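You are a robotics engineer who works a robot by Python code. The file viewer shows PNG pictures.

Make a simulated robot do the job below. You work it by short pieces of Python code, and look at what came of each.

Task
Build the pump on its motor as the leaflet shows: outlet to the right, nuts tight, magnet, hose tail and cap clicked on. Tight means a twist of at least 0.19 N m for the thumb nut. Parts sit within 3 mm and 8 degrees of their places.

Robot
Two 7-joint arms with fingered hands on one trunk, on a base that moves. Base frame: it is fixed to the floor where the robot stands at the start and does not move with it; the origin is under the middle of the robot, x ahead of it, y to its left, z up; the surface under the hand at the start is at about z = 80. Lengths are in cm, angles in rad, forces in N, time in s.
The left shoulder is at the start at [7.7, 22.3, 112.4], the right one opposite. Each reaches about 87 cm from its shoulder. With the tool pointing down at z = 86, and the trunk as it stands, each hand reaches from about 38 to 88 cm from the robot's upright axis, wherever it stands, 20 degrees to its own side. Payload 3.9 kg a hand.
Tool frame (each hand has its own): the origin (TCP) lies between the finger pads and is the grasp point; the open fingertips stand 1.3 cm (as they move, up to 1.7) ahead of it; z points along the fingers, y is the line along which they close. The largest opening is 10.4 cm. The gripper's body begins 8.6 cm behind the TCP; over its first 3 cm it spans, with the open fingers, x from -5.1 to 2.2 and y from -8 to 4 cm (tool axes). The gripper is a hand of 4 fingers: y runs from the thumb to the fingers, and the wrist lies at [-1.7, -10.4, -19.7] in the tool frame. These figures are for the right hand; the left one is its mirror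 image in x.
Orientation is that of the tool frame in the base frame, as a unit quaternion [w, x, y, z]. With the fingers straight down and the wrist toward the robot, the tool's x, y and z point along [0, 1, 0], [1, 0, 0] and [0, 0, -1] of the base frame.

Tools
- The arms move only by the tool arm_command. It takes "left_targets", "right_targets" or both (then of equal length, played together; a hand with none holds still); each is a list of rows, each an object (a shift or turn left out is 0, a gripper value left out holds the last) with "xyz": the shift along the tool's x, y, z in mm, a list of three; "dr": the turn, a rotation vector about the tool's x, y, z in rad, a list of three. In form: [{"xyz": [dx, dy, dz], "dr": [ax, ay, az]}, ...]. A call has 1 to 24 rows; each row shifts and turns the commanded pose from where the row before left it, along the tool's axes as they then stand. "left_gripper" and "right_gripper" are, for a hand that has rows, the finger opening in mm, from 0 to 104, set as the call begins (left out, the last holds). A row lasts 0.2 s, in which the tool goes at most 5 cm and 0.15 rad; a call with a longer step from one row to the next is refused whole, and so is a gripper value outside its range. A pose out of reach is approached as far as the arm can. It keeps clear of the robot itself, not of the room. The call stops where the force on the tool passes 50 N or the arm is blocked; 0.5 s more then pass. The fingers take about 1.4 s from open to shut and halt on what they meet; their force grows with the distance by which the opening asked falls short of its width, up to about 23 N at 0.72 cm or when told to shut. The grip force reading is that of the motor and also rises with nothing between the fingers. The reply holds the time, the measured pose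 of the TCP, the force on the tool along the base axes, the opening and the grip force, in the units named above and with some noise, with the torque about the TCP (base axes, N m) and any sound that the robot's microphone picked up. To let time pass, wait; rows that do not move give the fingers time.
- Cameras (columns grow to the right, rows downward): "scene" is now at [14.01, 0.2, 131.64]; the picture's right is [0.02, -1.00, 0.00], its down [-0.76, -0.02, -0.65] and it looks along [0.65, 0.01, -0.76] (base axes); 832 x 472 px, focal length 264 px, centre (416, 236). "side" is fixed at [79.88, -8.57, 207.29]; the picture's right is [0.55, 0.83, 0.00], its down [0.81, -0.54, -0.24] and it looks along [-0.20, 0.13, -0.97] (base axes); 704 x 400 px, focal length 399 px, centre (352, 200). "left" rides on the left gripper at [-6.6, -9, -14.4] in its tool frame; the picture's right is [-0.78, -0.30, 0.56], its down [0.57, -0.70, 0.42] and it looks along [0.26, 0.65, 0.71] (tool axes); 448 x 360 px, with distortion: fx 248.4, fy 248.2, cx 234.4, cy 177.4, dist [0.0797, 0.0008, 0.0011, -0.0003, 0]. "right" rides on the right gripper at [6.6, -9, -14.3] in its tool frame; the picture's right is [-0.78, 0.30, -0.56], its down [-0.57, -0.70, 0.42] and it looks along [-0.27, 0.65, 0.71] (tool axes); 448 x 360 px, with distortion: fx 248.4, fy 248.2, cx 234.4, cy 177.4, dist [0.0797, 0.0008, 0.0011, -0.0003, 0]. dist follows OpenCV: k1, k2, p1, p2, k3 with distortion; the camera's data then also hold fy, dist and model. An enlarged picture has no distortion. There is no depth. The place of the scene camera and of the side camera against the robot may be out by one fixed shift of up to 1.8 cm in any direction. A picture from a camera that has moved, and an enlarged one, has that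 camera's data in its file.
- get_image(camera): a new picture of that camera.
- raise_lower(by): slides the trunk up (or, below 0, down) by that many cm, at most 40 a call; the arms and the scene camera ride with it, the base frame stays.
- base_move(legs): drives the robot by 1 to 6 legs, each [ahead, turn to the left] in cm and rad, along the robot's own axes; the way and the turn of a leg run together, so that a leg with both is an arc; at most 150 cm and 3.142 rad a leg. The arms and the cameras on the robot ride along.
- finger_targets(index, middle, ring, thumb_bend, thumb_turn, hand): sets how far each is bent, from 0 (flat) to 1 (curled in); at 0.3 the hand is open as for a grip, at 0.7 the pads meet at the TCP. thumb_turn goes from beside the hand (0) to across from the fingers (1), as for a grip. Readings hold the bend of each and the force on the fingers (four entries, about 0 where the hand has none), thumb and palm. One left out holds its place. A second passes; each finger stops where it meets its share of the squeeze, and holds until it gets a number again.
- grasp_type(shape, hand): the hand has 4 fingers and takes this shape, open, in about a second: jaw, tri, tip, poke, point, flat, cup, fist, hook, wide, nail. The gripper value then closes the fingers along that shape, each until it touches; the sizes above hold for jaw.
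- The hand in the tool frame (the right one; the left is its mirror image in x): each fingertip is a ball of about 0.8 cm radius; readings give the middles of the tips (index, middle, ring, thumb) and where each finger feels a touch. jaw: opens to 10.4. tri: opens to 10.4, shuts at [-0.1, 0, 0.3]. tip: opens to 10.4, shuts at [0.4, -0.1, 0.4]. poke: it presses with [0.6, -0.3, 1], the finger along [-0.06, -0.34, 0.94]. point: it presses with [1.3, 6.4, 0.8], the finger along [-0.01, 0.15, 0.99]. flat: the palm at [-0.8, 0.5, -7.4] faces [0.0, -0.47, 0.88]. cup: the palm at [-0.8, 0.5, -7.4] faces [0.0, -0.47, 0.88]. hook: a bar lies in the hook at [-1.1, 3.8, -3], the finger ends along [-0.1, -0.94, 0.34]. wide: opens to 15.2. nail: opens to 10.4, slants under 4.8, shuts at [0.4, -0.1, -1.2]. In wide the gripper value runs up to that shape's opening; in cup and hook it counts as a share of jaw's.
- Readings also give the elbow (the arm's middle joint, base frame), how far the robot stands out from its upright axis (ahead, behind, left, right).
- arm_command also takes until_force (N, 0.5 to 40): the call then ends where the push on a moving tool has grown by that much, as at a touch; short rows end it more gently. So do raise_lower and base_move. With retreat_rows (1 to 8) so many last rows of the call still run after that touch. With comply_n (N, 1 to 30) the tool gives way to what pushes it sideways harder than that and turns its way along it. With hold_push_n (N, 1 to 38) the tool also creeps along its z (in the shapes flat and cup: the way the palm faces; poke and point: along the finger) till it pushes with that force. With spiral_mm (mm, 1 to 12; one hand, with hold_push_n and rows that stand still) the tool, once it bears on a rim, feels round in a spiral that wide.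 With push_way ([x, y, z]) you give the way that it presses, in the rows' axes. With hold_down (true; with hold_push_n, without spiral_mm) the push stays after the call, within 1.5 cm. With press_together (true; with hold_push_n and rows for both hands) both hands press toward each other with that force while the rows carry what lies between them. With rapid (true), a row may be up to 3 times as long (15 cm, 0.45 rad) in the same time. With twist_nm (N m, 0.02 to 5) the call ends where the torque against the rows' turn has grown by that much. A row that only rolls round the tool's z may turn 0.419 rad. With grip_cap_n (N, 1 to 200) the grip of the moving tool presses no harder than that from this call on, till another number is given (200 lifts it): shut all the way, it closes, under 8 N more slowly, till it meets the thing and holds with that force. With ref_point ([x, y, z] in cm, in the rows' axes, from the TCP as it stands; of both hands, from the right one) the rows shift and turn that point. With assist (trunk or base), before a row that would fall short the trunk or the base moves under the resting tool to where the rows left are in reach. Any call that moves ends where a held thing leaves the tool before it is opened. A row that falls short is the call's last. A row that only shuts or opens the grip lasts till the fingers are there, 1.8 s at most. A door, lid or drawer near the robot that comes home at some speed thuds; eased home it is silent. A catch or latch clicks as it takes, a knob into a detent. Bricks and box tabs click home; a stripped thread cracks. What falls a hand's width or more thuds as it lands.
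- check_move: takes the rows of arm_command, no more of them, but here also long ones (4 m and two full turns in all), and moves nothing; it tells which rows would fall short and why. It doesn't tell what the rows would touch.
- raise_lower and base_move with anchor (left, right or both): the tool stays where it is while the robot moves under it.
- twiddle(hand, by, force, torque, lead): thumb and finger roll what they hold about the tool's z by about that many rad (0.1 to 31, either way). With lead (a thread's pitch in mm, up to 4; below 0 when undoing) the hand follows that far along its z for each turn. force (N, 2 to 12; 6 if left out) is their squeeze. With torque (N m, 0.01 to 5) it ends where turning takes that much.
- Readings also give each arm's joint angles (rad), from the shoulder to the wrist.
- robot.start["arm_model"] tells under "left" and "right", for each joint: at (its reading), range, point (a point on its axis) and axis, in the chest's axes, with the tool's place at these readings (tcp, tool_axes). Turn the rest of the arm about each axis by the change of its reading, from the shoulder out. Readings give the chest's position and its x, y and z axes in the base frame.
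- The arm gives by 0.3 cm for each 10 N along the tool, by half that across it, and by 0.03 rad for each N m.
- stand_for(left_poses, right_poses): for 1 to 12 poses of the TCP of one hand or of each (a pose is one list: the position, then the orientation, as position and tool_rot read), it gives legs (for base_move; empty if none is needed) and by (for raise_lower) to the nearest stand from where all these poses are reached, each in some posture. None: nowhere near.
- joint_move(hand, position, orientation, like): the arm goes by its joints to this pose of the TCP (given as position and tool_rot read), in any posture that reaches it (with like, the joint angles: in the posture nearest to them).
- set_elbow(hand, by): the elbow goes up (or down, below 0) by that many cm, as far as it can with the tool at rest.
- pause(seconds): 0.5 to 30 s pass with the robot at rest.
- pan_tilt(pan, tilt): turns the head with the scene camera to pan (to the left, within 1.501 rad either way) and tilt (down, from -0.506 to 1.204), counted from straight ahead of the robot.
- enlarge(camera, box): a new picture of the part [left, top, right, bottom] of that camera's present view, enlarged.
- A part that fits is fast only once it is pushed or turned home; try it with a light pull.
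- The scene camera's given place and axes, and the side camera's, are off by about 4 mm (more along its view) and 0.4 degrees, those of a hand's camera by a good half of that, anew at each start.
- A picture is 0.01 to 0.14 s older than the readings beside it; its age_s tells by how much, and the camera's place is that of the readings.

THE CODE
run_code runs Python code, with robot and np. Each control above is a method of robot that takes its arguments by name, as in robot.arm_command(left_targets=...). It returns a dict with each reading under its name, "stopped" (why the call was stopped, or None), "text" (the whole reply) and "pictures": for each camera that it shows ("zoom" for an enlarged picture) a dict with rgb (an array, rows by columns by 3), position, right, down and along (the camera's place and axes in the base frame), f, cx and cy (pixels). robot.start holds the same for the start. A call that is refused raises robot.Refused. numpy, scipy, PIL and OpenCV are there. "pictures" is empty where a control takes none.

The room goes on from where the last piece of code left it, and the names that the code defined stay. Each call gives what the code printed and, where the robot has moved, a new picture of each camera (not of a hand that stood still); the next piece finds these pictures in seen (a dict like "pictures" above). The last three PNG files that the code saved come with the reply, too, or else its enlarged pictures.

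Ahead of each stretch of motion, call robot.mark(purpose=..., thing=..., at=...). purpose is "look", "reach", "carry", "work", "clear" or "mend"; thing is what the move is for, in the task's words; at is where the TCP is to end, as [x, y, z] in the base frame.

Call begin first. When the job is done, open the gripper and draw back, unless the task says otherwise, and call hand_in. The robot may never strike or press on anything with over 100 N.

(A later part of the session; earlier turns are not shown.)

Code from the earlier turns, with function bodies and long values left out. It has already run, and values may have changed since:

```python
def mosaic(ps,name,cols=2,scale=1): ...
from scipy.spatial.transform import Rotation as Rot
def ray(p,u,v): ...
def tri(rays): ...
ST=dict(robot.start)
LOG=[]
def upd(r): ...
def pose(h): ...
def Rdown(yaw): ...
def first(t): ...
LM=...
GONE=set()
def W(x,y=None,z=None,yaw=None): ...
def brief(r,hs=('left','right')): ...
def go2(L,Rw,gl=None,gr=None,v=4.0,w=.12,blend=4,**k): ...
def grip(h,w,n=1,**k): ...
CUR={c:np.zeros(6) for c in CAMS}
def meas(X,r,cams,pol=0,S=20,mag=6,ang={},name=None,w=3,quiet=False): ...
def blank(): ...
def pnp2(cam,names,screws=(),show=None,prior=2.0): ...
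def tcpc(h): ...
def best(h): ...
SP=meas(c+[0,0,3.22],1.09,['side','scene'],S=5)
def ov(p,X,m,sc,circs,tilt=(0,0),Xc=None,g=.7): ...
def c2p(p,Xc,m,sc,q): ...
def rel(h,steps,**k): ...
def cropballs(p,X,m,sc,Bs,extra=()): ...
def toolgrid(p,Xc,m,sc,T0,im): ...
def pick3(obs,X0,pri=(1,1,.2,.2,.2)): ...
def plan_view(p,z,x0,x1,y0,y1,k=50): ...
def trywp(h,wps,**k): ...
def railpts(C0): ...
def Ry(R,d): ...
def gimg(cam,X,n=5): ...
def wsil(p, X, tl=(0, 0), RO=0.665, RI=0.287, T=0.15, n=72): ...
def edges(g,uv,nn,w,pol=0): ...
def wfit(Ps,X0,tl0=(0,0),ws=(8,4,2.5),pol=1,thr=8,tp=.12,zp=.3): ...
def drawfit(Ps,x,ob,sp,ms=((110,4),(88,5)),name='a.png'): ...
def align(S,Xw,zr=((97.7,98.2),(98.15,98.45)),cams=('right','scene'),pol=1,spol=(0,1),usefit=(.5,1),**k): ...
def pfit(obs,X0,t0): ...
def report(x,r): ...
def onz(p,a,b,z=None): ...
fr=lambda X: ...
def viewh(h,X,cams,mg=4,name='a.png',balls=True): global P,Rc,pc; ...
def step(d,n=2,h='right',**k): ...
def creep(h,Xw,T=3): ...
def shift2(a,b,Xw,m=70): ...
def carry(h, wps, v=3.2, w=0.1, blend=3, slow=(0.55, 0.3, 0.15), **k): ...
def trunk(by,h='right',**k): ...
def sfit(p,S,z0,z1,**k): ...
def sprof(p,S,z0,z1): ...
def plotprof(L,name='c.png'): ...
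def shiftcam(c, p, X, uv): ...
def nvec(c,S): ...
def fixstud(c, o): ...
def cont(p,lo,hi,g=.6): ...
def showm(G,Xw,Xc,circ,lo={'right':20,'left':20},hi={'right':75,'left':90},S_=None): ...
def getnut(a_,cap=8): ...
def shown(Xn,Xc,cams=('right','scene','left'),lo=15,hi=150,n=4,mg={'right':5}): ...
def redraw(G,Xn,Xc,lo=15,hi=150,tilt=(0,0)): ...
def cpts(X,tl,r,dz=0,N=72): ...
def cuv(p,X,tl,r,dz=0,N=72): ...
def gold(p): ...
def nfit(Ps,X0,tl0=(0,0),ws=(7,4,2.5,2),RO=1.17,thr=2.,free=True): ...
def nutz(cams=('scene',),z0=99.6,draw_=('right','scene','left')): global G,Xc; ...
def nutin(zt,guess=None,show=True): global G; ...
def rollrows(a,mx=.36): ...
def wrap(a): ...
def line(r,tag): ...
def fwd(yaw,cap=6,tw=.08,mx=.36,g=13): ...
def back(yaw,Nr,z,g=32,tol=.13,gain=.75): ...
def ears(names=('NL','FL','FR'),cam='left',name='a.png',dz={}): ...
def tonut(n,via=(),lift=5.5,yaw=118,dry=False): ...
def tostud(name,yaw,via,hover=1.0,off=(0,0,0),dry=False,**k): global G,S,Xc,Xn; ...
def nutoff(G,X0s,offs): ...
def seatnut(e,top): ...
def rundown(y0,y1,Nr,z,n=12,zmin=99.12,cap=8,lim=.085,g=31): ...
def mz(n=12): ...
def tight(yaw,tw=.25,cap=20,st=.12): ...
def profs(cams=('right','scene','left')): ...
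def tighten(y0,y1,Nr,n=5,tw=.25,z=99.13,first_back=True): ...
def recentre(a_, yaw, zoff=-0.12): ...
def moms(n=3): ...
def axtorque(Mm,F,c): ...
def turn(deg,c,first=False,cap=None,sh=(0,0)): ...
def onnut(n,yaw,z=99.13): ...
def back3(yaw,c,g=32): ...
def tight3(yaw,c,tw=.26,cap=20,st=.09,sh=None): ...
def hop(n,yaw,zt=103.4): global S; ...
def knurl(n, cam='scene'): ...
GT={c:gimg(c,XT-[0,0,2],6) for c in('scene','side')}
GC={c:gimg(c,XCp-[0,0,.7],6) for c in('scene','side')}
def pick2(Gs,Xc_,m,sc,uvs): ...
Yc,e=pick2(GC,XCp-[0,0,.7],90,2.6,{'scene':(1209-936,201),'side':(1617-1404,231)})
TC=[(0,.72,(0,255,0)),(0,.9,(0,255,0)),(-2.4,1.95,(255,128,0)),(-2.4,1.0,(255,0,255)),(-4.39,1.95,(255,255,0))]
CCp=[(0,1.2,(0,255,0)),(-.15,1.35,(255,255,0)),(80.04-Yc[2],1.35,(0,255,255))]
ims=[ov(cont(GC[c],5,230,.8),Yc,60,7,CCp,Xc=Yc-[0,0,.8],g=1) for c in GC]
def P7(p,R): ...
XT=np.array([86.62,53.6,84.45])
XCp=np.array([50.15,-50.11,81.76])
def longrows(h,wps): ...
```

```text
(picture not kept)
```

```python
PC=np.array([-.15,-.05,-.22])   # cap top in the camera-derived tool frame, three-finger grip
R=Rdown(95);tp=XCp-R@PC+np.array([.3,-.05,.08])
robot.mark(purpose='reach',thing='cap',at=[float(a) for a in tp])
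r=go2([W(np.array([56.,44,101.]),Rdown(-35)),W(np.array([62.,50,98.]),Rdown(5))],[W(np.array([51.,-12,104.5]),Rdown(105)),W(tp+[0,3,9],R),W(tp+[0,0,2.2],R)],gr=36,v=4.2,w=.13,blend=4)
CUR['right'][:]=0
CCp=[(0,1.13,(0,255,0)),(-.14,1.26,(255,255,0)),(-1.7,1.26,(0,255,255))]
G={c:gimg(c,XCp,4) for c in('right','scene')}
mosaic([ov(cont(G[c],5,200,.7),XCp,*{'right':(170,2.6),'scene':(110,4)}[c],CCp,g=1) for c in G],'a.png',2)
```

```text
t 1108.6 stopped None ["left joints allow a turn about the tool's z of: [1.222, -2.443]", "right joints allow a turn about the tool's z of: [1.222, -1.571]"] chest [-0.12, -0.01, 110.94]
left [61.92 49.98 98.01] yaw 4.78 z-ax [-0.003  0.005] F [-0.7, 0.0, 0.1] M [0.0, -0.01, 0.01] w 1.57 gf 0.1 [0.0, 0.0, 0.0, 0.0, 0.0, 0.1]
   tips [[-0.9, 1.45, -1.16], [1.03, -0.29, -4.61], [3.02, -0.73, -5.38], [0.02, -1.7, -1.3]] bend [0.73, 0.93, 0.95, 0.5, 1.0] q [0.55, 1.44, -0.32, 1.6, 1.3, -1.16, 0.34] []
right [ 50.21 -50.14  84.23] yaw 95.16 z-ax [ 0.002 -0.004] F [0.3, -0.6, -0.5] M [-0.02, 0.02, -0.02] w 3.76 gf 0.1 [0.0, 0.0, 0.0, 0.0, 0.1, 0.0]
   tips [[0.9, 2.55, 0.39], [-1.1, 2.63, 0.34], [-3.0, -0.72, -5.38], [-0.04, -2.58, 0.23]] bend [0.57, 0.56, 0.95, 0.54, 1.0] q [1.19, 1.47, -1.46, 1.11, 2.48, -1.51, -1.91] []
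at 1109 s; pictures: scene, right, left, side, a.png
```

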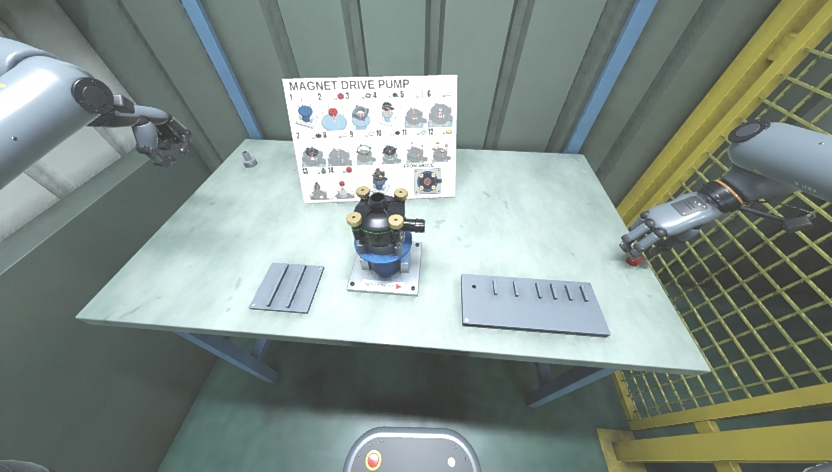

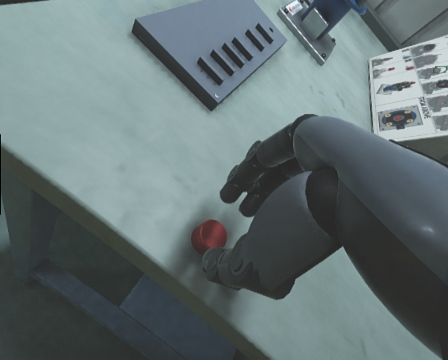

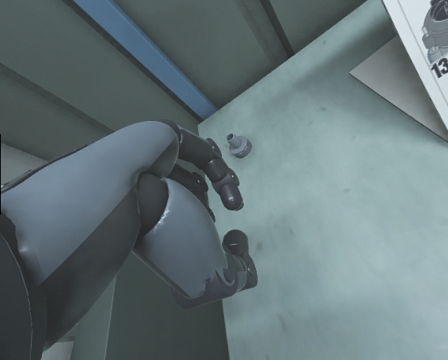

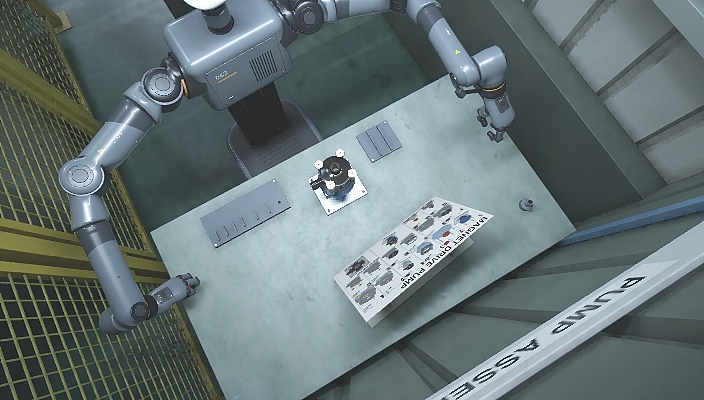

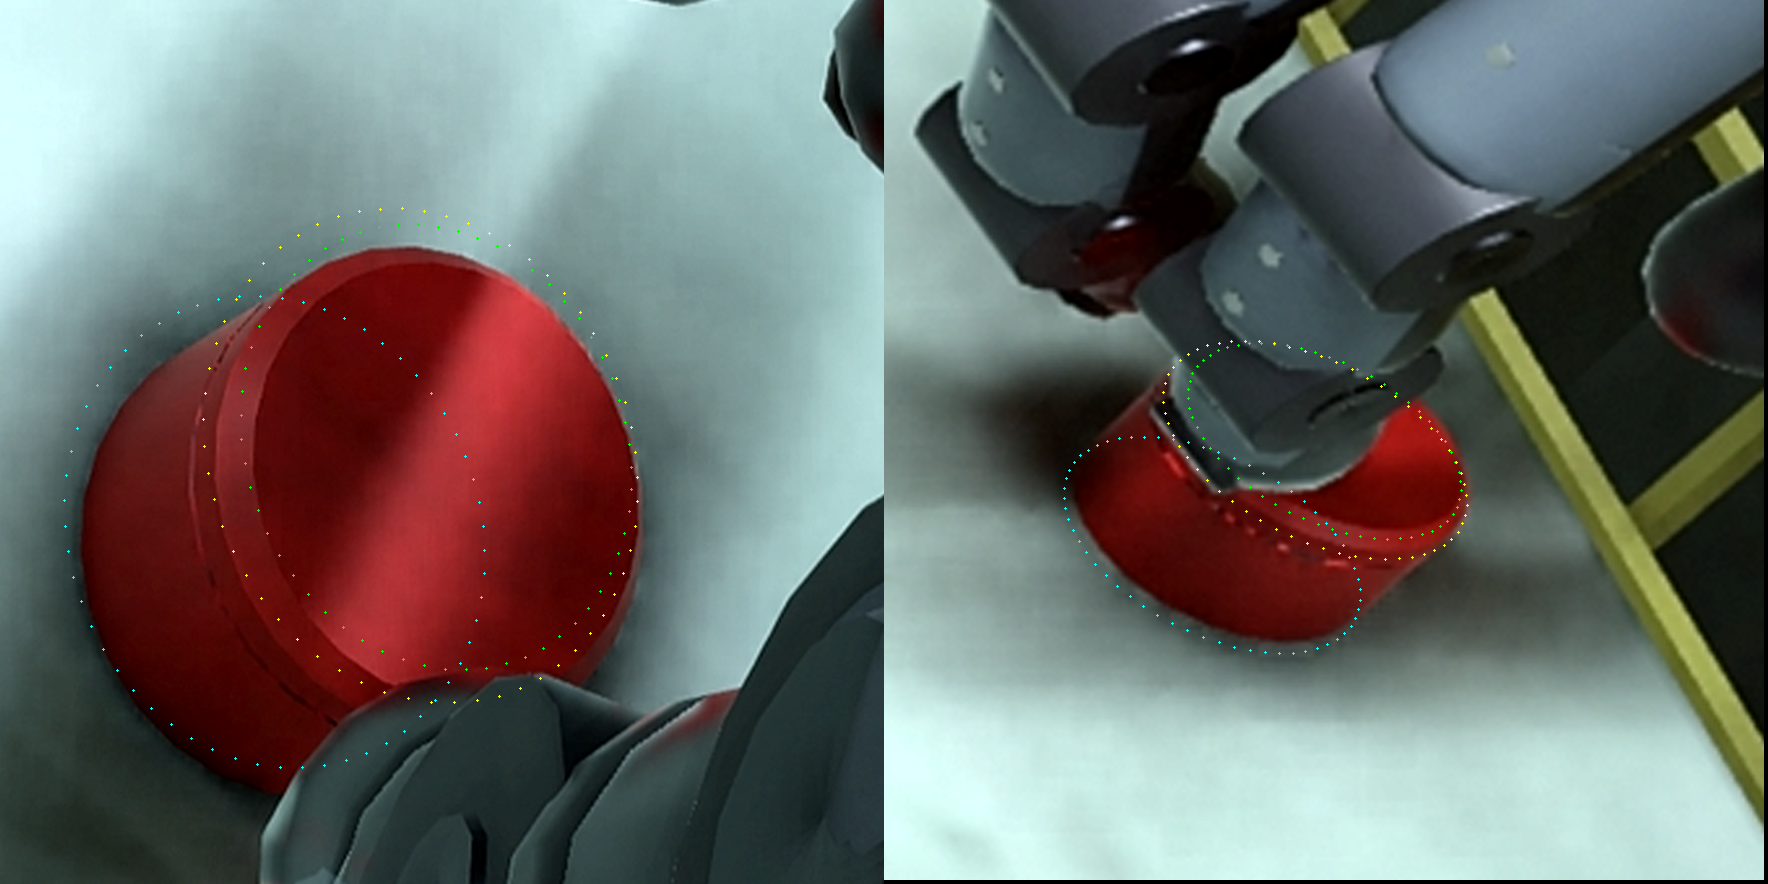

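```python
Y=onz(G['right'],c2p(G['right'],XCp,170,2.6,(446,479)),81.76)
pc,Rc=tcpc('right')
a_=Rc.T@(Y-pc)
print(Y,pc,a_,PC,CUR, pose('right'))
print(CCp,TC)
blank()
```

```text
[ 50.26  -50.261  81.76 ] [ 50.099 -50.217  84.015] [-0.147 -0.051  2.256] [-0.15 -0.05 -0.22] {'scene': array([-0.01 ,  0.01 ,  0.006,  0.   ,  0.   , -0.   ]), 'side': array([ 0.004,  0.001, -0.001,  0.   ,  0.   , -0.   ]), 'left': array([-0.007,  0.01 ,  0.007,  0.   ,  0.   ,  0.   ]), 'right': array([0., 0., 0., 0., 0., 0.])} (array([ 50.21, -50.14,  84.23]), array([[-0.996, -0.09 ,  0.002],
       [-0.09 ,  0.996, -0.004],
       [-0.002, -0.004, -1.   ]]))
[(0, 1.13, (0, 255, 0)), (-0.14, 1.26, (255, 255, 0)), (-1.7, 1.26, (0, 255, 255))] [(0, 0.72, (0, 255, 0)), (0, 0.9, (0, 255, 0)), (-2.4, 1.95, (255, 128, 0)), (-2.4, 1.0, (255, 0, 255)), (-4.39, 1.95, (255, 255, 0))]
at 1109 s; pictures: z.png
```

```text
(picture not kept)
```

```python
robot.mark(purpose='reach',thing='red cap',at=[50.2,-50.15,81.85])
r=rel('right',[(0,0,-1.2),(0,0,-0.8),(0,0,-0.38)],until_force=6)
brief(r,['right'])
r=grip('right',10,1,grip_cap_n=9)
brief(r,['right'])
print(r['text'][:1500])
G['right']=gimg('right',XCp,3)
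ov(G['right'],XCp,200,2.2,CCp).save('a.png') if hasattr(ov(G['right'],XCp,200,2.2,CCp),'save') else None
```

```text
t 1109.9 stopped None ["right joints allow a turn about the tool's z of: [1.222, -1.396]"] chest [-0.14, 0.04, 110.98]
right [ 50.22 -50.15  81.54] yaw 95.16 z-ax [ 0.002 -0.004] F [-0.6, 0.4, 0.4] M [0.0, -0.01, 0.05] w 3.76 gf 0.0 [0.0, 0.1, 0.0, 0.0, 0.0, 0.0]
   tips [[0.9, 2.55, 0.39], [-1.1, 2.63, 0.34], [-3.0, -0.72, -5.38], [-0.04, -2.58, 0.23]] bend [0.57, 0.56, 0.95, 0.54, 1.0] q [1.17, 1.42, -1.5, 1.06, 2.5, -1.47, -1.96] []
t 1109.9 stopped None ["right joints allow a turn about the tool's z of: [1.222, -1.396]"] chest [-0.14, 0.04, 110.98]
right [ 50.22 -50.15  81.54] yaw 95.16 z-ax [ 0.002 -0.004] F [-0.6, 0.4, 0.4] M [0.0, -0.01, 0.05] w 3.76 gf 0.0 [0.0, 0.1, 0.0, 0.0, 0.0, 0.0]
   tips [[0.9, 2.55, 0.39], [-1.1, 2.63, 0.34], [-3.0, -0.72, -5.38], [-0.04, -2.58, 0.23]] bend [0.57, 0.56, 0.95, 0.54, 1.0] q [1.17, 1.42, -1.5, 1.06, 2.5, -1.47, -1.96] []
t 1111.2 stopped None ["right joints allow a turn about the tool's z of: [1.222, -1.396]"] chest [-0.15, 0.04, 110.98]
right [ 50.2  -50.17  81.58] yaw 95.16 z-ax [ 0.002 -0.004] F [0.1, 0.5, -0.4] M [0.03, -0.03, 0.01] w 1.99 gf 9.0 [3.8, 3.2, 0.0, 0.1, 6.9, 0.0]
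   tips [[0.79, 1.76, 0.42], [-1.13, 1.6, 0.34], [-2.98, -0.69, -6.0], [-0.02, -1.64, 0.14]] bend [0.63, 0.64, 0.99, 0.62, 1.0] q [1.17, 1.42, -1.5, 1.06, 2.5, -1.47, -1.96] [('right_mean force', [-0.25, -0.11, 0.03]), ('right_touch', [[0.5, 1.24, 0.27], [-0.75, 1.16, 0.22], None, [0.0, -1.04, 0.03]])]
t 1111.2 stopped None ["right joints allow a turn about the tool's z of: [1.222, -1.396]"] chest [-0.15, 0.04, 110.98]
right [ 50.2  -50.17  81.58] yaw 95.16 z-ax [ 0.002 -0.004] F [0.1, 0.5, -0.4] M [0.03, -0.03, 0.01] w 1.99 gf 9.0 [3.8, 3.2, 0.0, 0.1, 6.9, 0.0]
   tips [[0.79, 1.76, 0.42], [-1.13, 1.6, 0.34], [-2.98, -0.69, -6.0], [-0.02, -1.64, 0.14]] bend [0.63, 0.64, 0.99, 0.62, 1.0] q [1.17, 1.42, -1.5, 1.06, 2.5, -1.47, -1.96] [('right_mean force', [-0.25, -0.11, 0.03]), ('right_touch', [[0.5, 1.24, 0.27], [-0.75, 1.16, 0.22], None, [0.0, -1.04, 0.03]])]
clock: 1111.2
left_position: [61.93, 49.99, 98.0]
left_tool_rot: [-0.003, 0.677, 0.736, 0.001]
left_wrist_force: [1.0, 0.0, -0.2]
left_mean force: [0.04, -0.11, 0.08]
left_moment: [-0.03, 0.03, -0.03]
left_grip_width: 1.57
left_finger_force: 0.1
left_shape: nail
left_bend: [0.73, 0.93, 0.95, 0.5, 1.0]
left_finger forces: [0.0, 0.0, 0.0, 0.1, 0.1, 0.0]
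left_fingertips: [[-0.9, 1.45, -1.16], [1.03, -0.29, -4.61], [3.02, -0.73, -5.38], [0.02, -1.7, -1.3]]
left_joint angles: [0.545, 1.442, -0.321, 1.6, 1.295, -1.162, 0.34]
left_elbow: [16.83, 49.55, 109.77]
right_position: [50.2, -50.17, 81.58]
right_tool_rot: [0.001, -0.045, 0.999, -0.002]
right_wrist_force: [0.1, 0.5, -0.4]
right_mean force: [-0.25, -0.11, 0.03]
right_moment: [0.03, -0.03, 0.01]
right_grip_width: 1.99
right_finger_force: 9.0
right_shape: tri
right_bend: [0.63, 0.64, 0.99, 0.62, 1.0]
right_finger forces: [3.8, 3.2, 0.0, 0.1, 6.9, 0.0]
right_fingertips: [[0.79, 1.76, 0.42], [-1.13, 1.6, 0.34], [-2.98, -0.69, -6.0], [-0.02, -1.64, 0.14]]
right_touch: [[0.5, 1.24, 0.27], [-0.75, 1.16, 0.22], -, [0.0, -1.04, 0.03]]
right_joint angles: [1.168, 1.424, -1.497, 1.063, 2.496, -1.473, -1.957]
right_elbow: [22.73, -47.3, 113.92]
right joints allow a turn about the tool's z of: [1.222, -1.396]
trunk travel left (down, up): [-56.2, 37.8]
robot x, y, heading: [-0.05, 0.05, -0.001]
stands out: [67.9, 23.5, 56.0, 65.7]
chest position: [-0.15, 0.04, 110.98]
chest axes: [[1.0, -0.0011, -0.0002], [0.0011, 1.0, 0.0], [0.0002, 0.0,
at 1111 s; pictures: scene, right, side, 5540_zoom.png, 5542_zoom.png, 5544_zoom.png
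```

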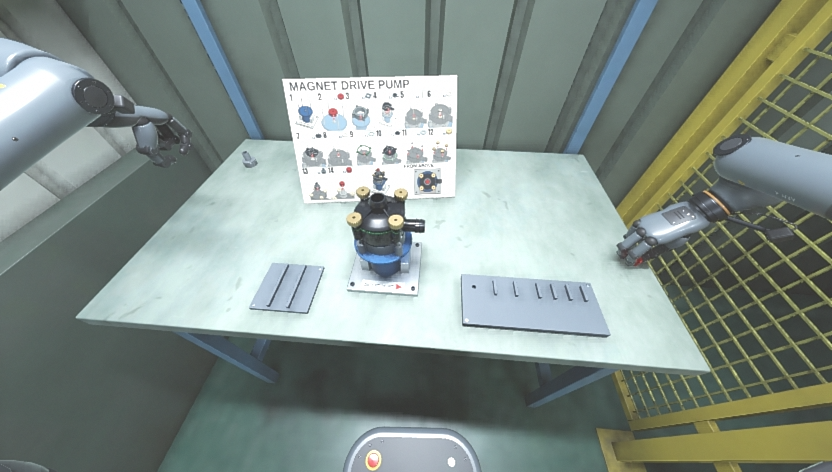

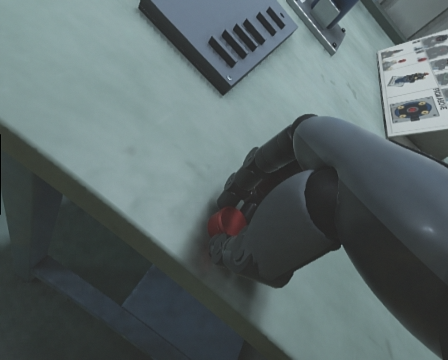

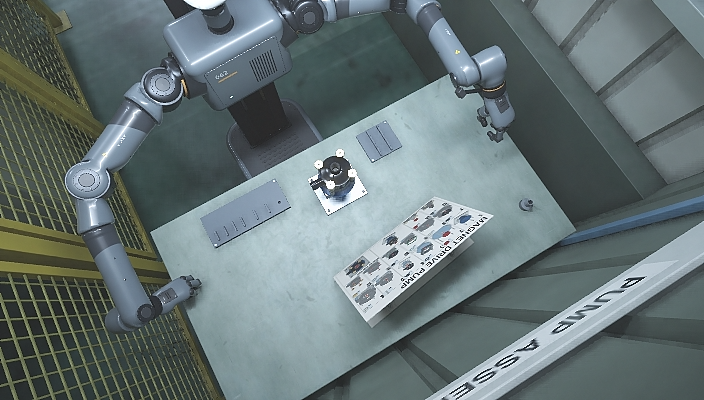

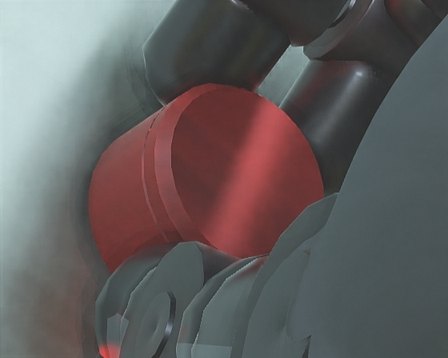

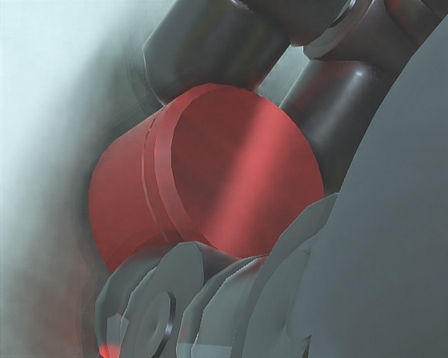

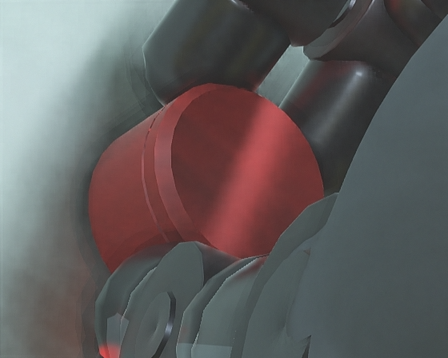

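```python
from PIL import Image
o=ov(G['right'],XCp,200,2.2,CCp)
print(type(o), getattr(o,'shape',None))
Gcap0=G['right']; pose_cap0=tcpc('right'); poser_cap0=pose('right')
Y=onz(G['right'],c2p(G['right'],XCp,200,2.2,(440,440)),81.76)
X=np.array([50.26,-50.26,81.76])
o=ov(G['right'],X,200,2.2,CCp)
Image.fromarray(o).save('a.png')
print(pose_cap0)
```

```text
<class 'numpy.ndarray'> (880, 880, 3)
(array([ 50.17 , -50.2  ,  81.643]), array([[-0.996, -0.09 ,  0.004],
       [-0.09 ,  0.996, -0.004],
       [-0.004, -0.005, -1.   ]]))
at 1111 s; pictures: a.png
```

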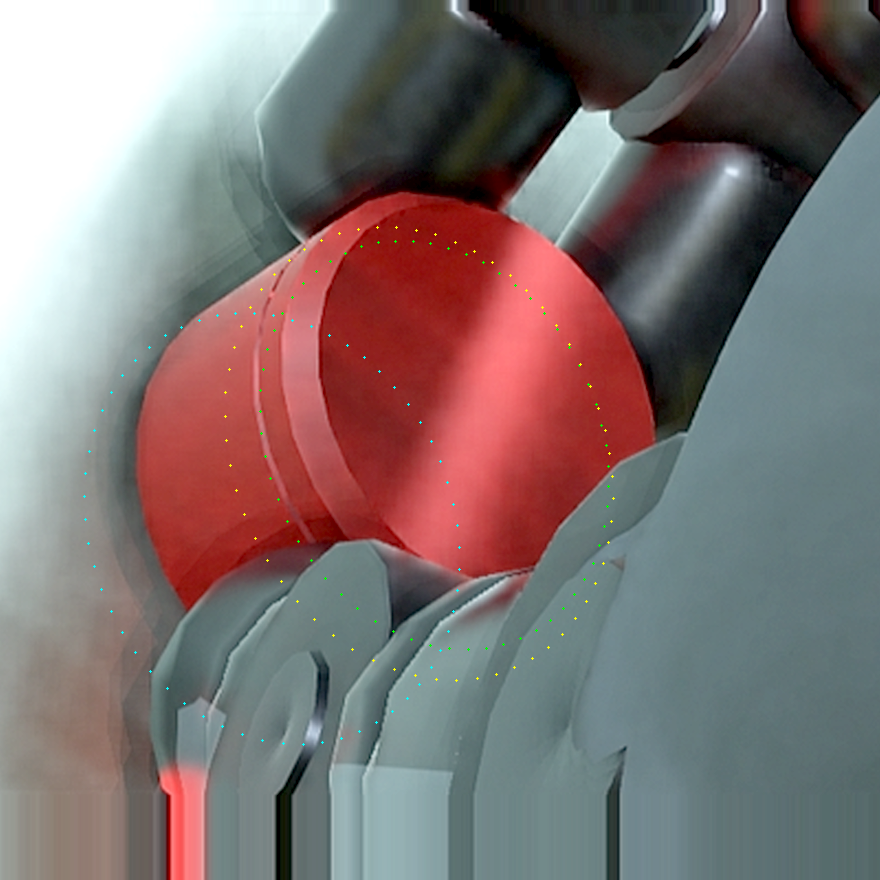

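```python
for tgt in [(34,-14,106,100),(34,-16,106,95),(35,-18,106,95)]:
    wps=[W(50.2,-50.15,88,95),W(44,-36,101,97),W(*tgt)]
    c=robot.check_move(right_targets=longrows('right',wps))
    print(tgt,c['text'][:500])
blank()
```

```text
(34, -14, 106, 100) every row is in reach
right fingertips at the last pose, as now bent (base frame): [[33.0, -12.5, 105.6], [34.9, -12.2, 105.7], [37.2, -14.2, 112.0], [34.4, -15.6, 105.8]]
(34, -16, 106, 95) every row is in reach
right fingertips at the last pose, as now bent (base frame): [[33.2, -14.4, 105.6], [35.1, -14.3, 105.7], [37.1, -16.5, 112.0], [34.2, -17.6, 105.8]]
(35, -18, 106, 95) every row is in reach
right fingertips at the last pose, as now bent (base frame): [[34.2, -16.4, 105.6], [36.1, -16.3, 105.7], [38.1, -18.5, 112.0], [35.2, -19.6, 105.8]]
at 1111 s; pictures: scene, side, z.png
```

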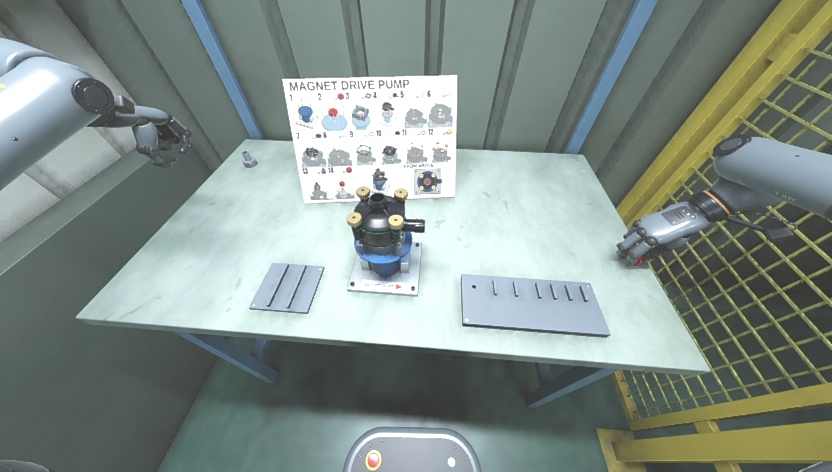

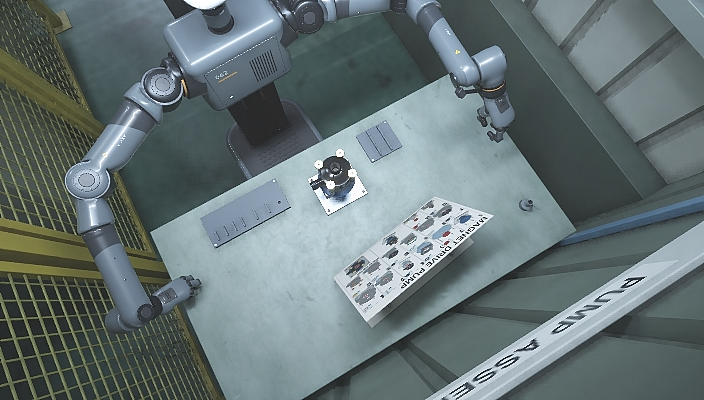

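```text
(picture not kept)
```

```python
wps=[W(50.2,-50.15,86,95),W(46,-38,100,92),W(38,-13.5,106,88)]
c=robot.check_move(right_targets=longrows('right',wps)); print(c['text'][:200])
robot.mark(purpose='carry',thing='red cap',at=[38,-13.5,106])
r=carry('right',wps,v=3.5,w=0.1)
brief(r,['right'])
pc,Rc=tcpc('right')
a_cap=np.array([-0.06,0.17,-0.3])
Xc_=pc+Rc@a_cap
G['right']=gimg('right',Xc_,2)
Image.fromarray(ov(G['right'],Xc_,200,2.2,CCp)).save('a.png')
```

```text
every row is in reach
right fingertips at the last pose, as now bent (base frame): [[37.4, -11.8, 105.6], [39.3, -12.0, 105.7], [41.1, -14.3, 112.0], [38.1, -15.1, 105.8]]
t 1115.5 stopped None ["right joints allow a turn about the tool's z of: [0.175, -2.967]"] chest [-0.15, 0.05, 110.98]
right [ 38.14 -13.47 105.93] yaw 87.94 z-ax [0.002 0.004] F [-0.4, -0.3, 0.7] M [-0.02, -0.03, 0.02] w 1.96 gf 9.1 [3.6, 3.7, 0.1, 0.0, 6.6, 0.0]
   tips [[0.79, 1.76, 0.42], [-1.13, 1.6, 0.34], [-3.04, -0.51, -6.33], [-0.02, -1.64, 0.14]] bend [0.63, 0.64, 1.0, 0.63, 1.0] q [1.68, 1.78, -1.17, 2.38, 2.48, -1.1, -0.6] [('right_touch', [[0.51, 1.29, 0.28], [-0.73, 1.17, 0.17], None, [-0.06, -0.95, 0.09]])]
t 1115.5 stopped None ["right joints allow a turn about the tool's z of: [0.175, -2.967]"] chest [-0.15, 0.05, 110.98]
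right [ 38.14 -13.47 105.93] yaw 87.94 z-ax [0.002 0.004] F [-0.4, -0.3, 0.7] M [-0.02, -0.03, 0.02] w 1.96 gf 9.1 [3.6, 3.7, 0.1, 0.0, 6.6, 0.0]
   tips [[0.79, 1.76, 0.42], [-1.13, 1.6, 0.34], [-3.04, -0.51, -6.33], [-0.02, -1.64, 0.14]] bend [0.63, 0.64, 1.0, 0.63, 1.0] q [1.68, 1.78, -1.17, 2.38, 2.48, -1.1, -0.6] [('right_touch', [[0.51, 1.29, 0.28], [-0.73, 1.17, 0.17], None, [-0.06, -0.95, 0.09]])]
at 1116 s; pictures: scene, right, side, a.png
```

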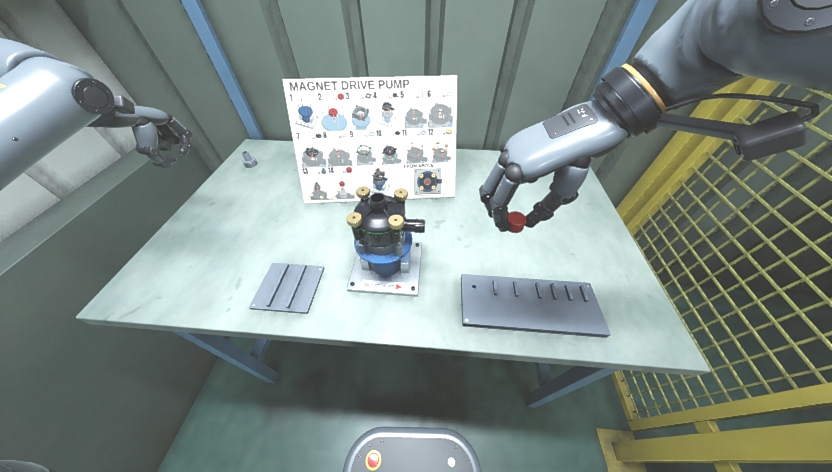

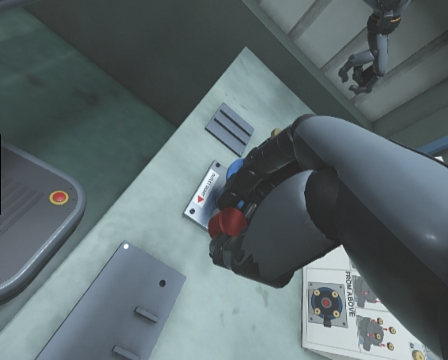

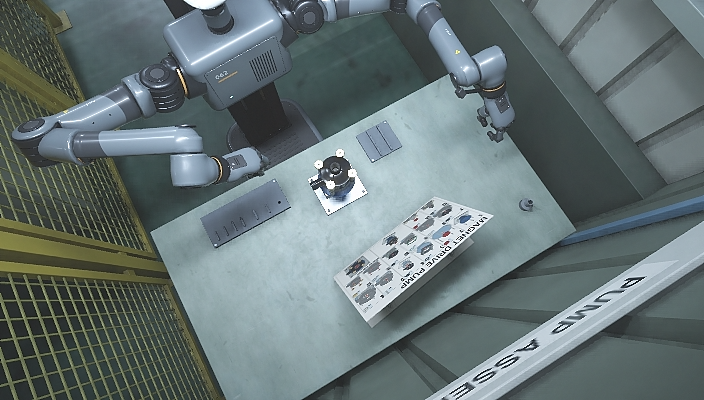

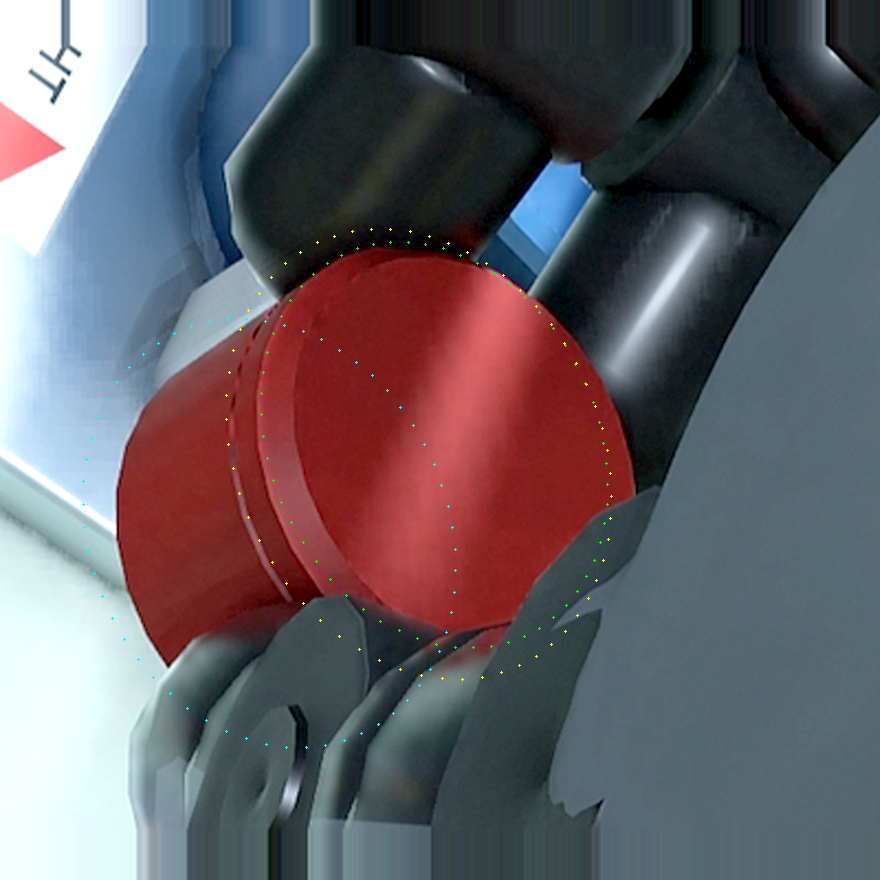

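```python
print({k:ST[k] for k in ST if 'elbow' in k or 'stands' in k or 'heading' in k})
print({k:(np.round(v[0],3).tolist(),)+tuple(v[1:]) if isinstance(v,(list,tuple)) else np.round(v,3).tolist() for k,v in LM.items()})
print(GONE)
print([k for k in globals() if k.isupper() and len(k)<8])
Gpre={}
Gpre['scene']=gimg('scene',SP,4)
Gpre['side']=gimg('side',SP,4)
SC_=[(0,1.09,(0,255,0)),(0,1.3,(255,255,0))]
print(Gpre['scene'].keys(),Gpre['scene']['rgb'].shape, Gpre['scene']['f'])
a=ov(Gpre['scene'],SP,90,4,SC_); b=ov(Gpre['side'],SP,90,4,SC_)
Image.fromarray(np.hstack([a,b])).save('a.png')
import dis
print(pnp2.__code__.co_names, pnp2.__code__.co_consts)
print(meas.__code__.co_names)
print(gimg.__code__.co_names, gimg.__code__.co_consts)
```

```text
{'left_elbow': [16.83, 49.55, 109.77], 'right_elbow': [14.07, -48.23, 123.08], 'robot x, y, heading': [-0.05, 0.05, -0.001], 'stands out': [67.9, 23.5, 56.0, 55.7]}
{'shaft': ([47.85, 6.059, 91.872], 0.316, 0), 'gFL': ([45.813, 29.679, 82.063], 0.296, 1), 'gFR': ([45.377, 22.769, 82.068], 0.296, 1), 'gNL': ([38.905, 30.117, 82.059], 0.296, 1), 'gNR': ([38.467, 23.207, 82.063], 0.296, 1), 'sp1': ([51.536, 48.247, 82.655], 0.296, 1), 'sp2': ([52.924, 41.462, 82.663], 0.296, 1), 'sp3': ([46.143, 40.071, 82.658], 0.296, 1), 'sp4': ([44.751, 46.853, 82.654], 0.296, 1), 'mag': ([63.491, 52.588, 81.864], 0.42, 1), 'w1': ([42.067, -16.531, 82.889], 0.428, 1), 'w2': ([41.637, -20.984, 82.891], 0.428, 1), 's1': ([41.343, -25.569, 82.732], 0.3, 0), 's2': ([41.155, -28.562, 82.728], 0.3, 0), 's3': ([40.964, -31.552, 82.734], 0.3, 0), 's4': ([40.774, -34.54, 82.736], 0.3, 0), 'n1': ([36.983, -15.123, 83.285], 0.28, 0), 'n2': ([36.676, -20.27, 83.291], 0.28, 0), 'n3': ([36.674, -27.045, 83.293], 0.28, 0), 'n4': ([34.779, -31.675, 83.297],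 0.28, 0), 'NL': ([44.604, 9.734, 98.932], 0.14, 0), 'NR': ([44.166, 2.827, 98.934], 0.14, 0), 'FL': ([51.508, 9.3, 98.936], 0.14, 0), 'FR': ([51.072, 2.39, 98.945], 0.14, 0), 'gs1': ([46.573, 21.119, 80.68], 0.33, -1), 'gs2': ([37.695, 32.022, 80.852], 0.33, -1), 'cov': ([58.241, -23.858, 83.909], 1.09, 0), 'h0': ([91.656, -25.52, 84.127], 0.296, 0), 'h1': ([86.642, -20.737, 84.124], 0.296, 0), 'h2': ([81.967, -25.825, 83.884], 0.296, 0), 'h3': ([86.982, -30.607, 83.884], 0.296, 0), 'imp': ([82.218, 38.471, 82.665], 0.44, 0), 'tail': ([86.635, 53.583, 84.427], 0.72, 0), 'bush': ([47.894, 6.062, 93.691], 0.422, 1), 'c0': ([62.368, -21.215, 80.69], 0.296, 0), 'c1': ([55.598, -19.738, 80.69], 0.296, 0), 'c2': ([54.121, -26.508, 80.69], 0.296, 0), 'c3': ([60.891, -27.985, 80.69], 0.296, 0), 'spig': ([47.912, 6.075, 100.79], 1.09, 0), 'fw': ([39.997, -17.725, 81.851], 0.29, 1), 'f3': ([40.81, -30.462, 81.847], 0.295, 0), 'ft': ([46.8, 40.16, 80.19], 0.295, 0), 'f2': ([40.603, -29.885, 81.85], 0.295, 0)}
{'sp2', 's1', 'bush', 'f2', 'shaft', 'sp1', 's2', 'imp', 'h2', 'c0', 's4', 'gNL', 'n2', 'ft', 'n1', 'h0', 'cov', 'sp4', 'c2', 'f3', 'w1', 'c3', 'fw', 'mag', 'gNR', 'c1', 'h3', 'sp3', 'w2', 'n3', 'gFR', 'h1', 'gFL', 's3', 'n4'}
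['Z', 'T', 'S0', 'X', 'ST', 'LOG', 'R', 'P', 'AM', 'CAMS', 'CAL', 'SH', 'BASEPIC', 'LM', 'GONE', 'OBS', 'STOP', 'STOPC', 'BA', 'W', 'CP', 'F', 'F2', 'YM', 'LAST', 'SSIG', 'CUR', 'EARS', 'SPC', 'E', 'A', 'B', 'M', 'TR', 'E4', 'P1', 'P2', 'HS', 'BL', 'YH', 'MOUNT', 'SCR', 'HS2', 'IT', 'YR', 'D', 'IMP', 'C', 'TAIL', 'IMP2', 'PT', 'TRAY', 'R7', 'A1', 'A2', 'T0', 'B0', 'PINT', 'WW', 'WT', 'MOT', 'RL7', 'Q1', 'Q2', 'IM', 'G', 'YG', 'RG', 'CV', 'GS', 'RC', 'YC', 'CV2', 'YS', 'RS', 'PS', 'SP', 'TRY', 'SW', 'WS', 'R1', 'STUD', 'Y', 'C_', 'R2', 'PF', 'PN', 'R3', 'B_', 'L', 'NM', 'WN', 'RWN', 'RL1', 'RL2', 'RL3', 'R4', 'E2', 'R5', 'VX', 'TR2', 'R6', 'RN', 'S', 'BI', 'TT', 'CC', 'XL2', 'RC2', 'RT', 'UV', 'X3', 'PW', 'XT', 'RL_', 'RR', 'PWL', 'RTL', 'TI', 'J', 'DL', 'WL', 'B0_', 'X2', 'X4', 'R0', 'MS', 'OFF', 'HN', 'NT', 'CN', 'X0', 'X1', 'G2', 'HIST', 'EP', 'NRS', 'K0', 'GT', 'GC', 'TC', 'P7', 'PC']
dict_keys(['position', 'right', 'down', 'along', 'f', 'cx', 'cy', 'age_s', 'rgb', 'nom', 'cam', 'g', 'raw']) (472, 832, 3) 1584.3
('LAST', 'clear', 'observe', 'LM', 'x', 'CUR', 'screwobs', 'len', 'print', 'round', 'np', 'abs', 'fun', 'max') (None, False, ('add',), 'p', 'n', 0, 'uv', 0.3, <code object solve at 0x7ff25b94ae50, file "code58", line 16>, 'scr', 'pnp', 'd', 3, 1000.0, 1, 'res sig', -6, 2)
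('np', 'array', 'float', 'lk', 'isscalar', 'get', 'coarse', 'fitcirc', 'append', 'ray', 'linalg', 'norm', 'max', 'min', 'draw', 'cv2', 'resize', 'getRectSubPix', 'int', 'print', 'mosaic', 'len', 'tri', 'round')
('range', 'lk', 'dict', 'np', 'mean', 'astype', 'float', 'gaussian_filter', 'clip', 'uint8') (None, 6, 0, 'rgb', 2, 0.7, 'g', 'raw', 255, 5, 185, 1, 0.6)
at 1116 s; pictures: a.png
```

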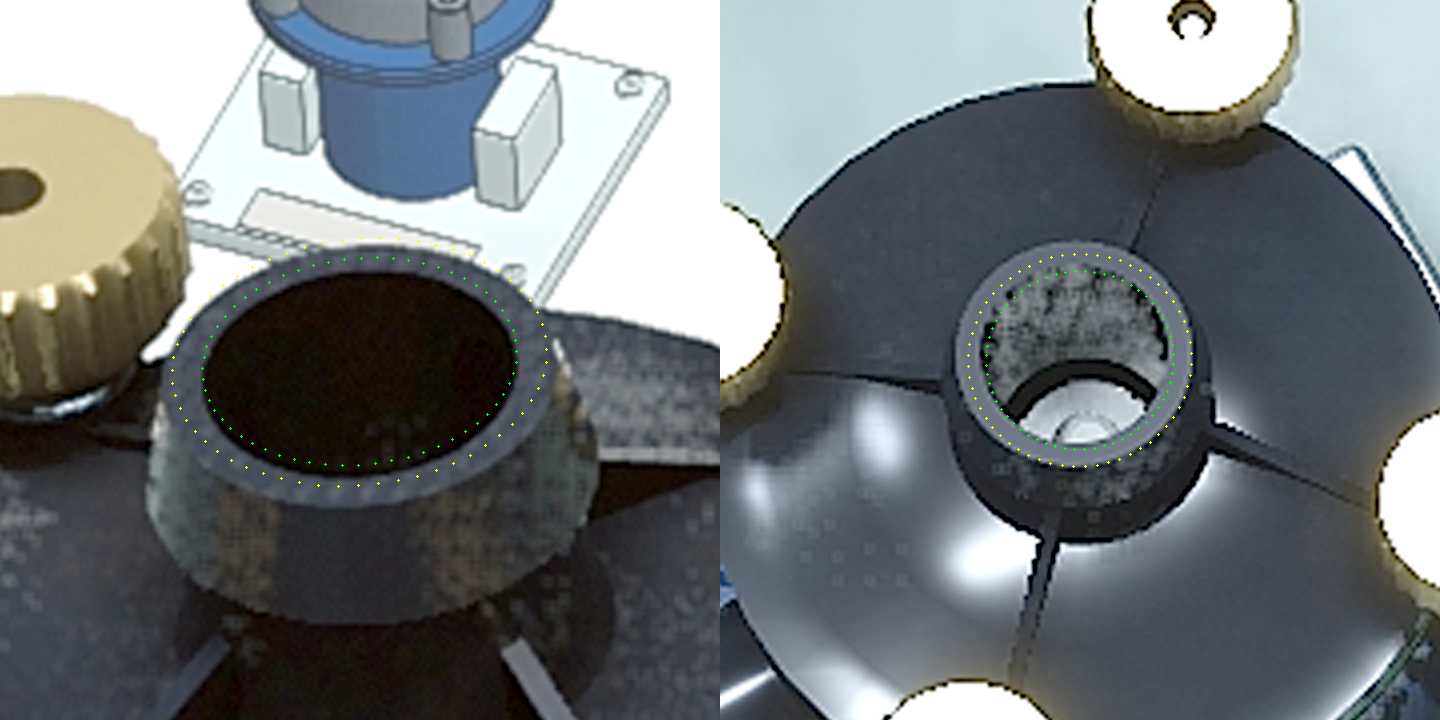

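```python
r1=ray(Gpre['scene'],*c2p(Gpre['scene'],SP,90,4,(361,374))); r2=ray(Gpre['side'],*c2p(Gpre['side'],SP,90,4,(355,353)))
print(tri([r1,r2]))
Gpre['sidehand']=gimg('side',pose('right')[0],3)
pre_pose=(pose('left'),pose('right'))
robot.mark(purpose='reach',thing='hose tail',at=[76,50,98])
r=robot.grasp_type(shape='tri',hand='left'); upd(r)
r=robot.base_move(legs=[[14,0]]); upd(r); brief(r)
print({k:ST[k] for k in ST if 'elbow' in k or 'stands' in k or 'heading' in k})
blank()
```

```text
(array([ 47.8  ,   6.068, 100.761]), [np.float64(0.009257420919849635), np.float64(0.009257420919854644)])
t 1118.4 stopped None [] chest [13.74, 0.13, 110.98]
left [75.81 50.14 98.  ] yaw 4.62 z-ax [-0.003  0.005] F [0.0, -0.2, -0.1] M [-0.01, 0.0, 0.03] w 9.87 gf 0.1 [0.0, 0.1, 0.0, 0.1, 0.0, 0.1]
   tips [[-1.17, 5.91, 0.28], [1.09, 5.96, 0.43], [3.02, -0.73, -5.38], [0.04, -6.13, 0.09]] bend [0.3, 0.3, 0.95, 0.32, 0.98] q [0.55, 1.44, -0.32, 1.6, 1.3, -1.16, 0.34] []
right [ 51.75 -13.4  105.98] yaw 87.82 z-ax [0.002 0.002] F [0.2, 0.5, 0.1] M [0.01, -0.02, 0.0] w 1.96 gf 8.9 [3.6, 3.7, 0.1, 0.0, 6.7, 0.0]
   tips [[0.79, 1.76, 0.42], [-1.13, 1.6, 0.34], [-3.04, -0.51, -6.33], [-0.02, -1.64, 0.14]] bend [0.63, 0.64, 1.0, 0.63, 1.0] q [1.68, 1.78, -1.17, 2.38, 2.48, -1.1, -0.6] [('right_touch', [[0.56, 1.21, 0.23], [-0.86, 1.19, 0.17], None, [-0.14, -1.03, 0.11]])]
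{'left_elbow': [30.94, 49.71, 110.0], 'right_elbow': [28.21, -48.46, 123.32], 'robot x, y, heading': [14.09, -0.16, -0.006], 'stands out': [69.7, 23.5, 56.0, 55.7]}
at 1118 s; pictures: scene, right, left, side, z.png
```

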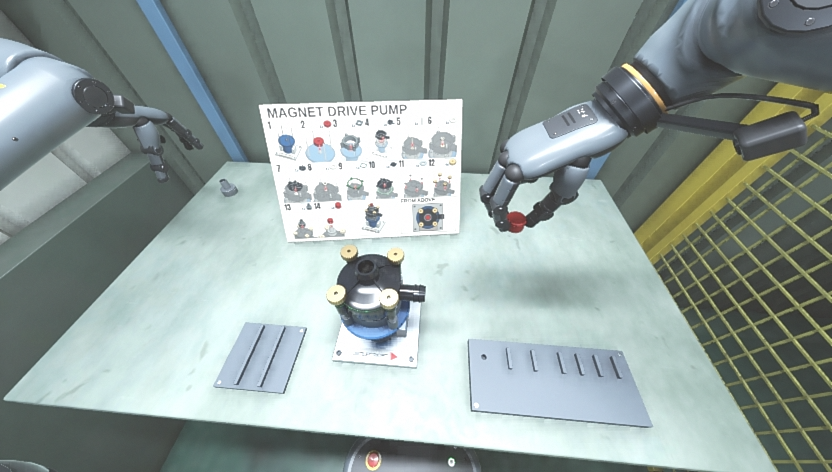

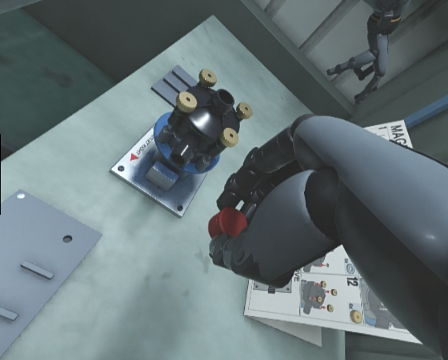

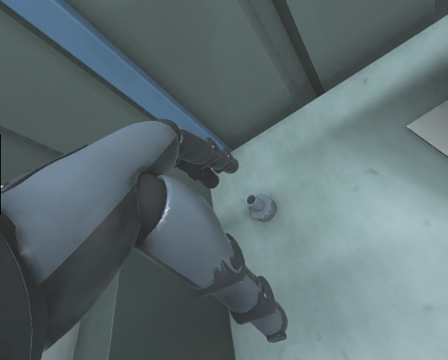

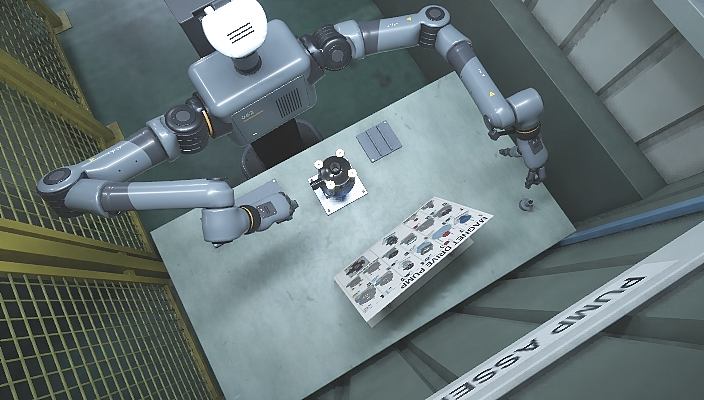

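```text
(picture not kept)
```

```python
SP=np.array([47.88,6.07,100.72])
G['scene']=gimg('scene',SP,3); G['right']=gimg('right',SP,3); G['left']=gimg('left',XT-[0,0,1.5],3)
Gt=gimg('scene',XT,3)
a=ov(G['scene'],SP,110,3,SC_); b=ov(G['right'],SP,110,3,SC_)
c=ov(G['left'],XT,110,3,TC,Xc=XT-[0,0,1.5]); d=ov(Gt,XT,55,6,TC,Xc=XT-[0,0,1.5])
Image.fromarray(np.vstack([np.hstack([a,b]),np.hstack([c,d])])).save('a.png')
z=robot.enlarge(camera='scene',box=[275,190,465,250])
Image.fromarray(z['pictures']['zoom']['rgb']).save('b.png')
z=robot.enlarge(camera='scene',box=[280,198,360,244])
Image.fromarray(z['pictures']['zoom']['rgb']).save('c.png')
```

```text
at 1118 s; pictures: a.png, b.png, c.png
```

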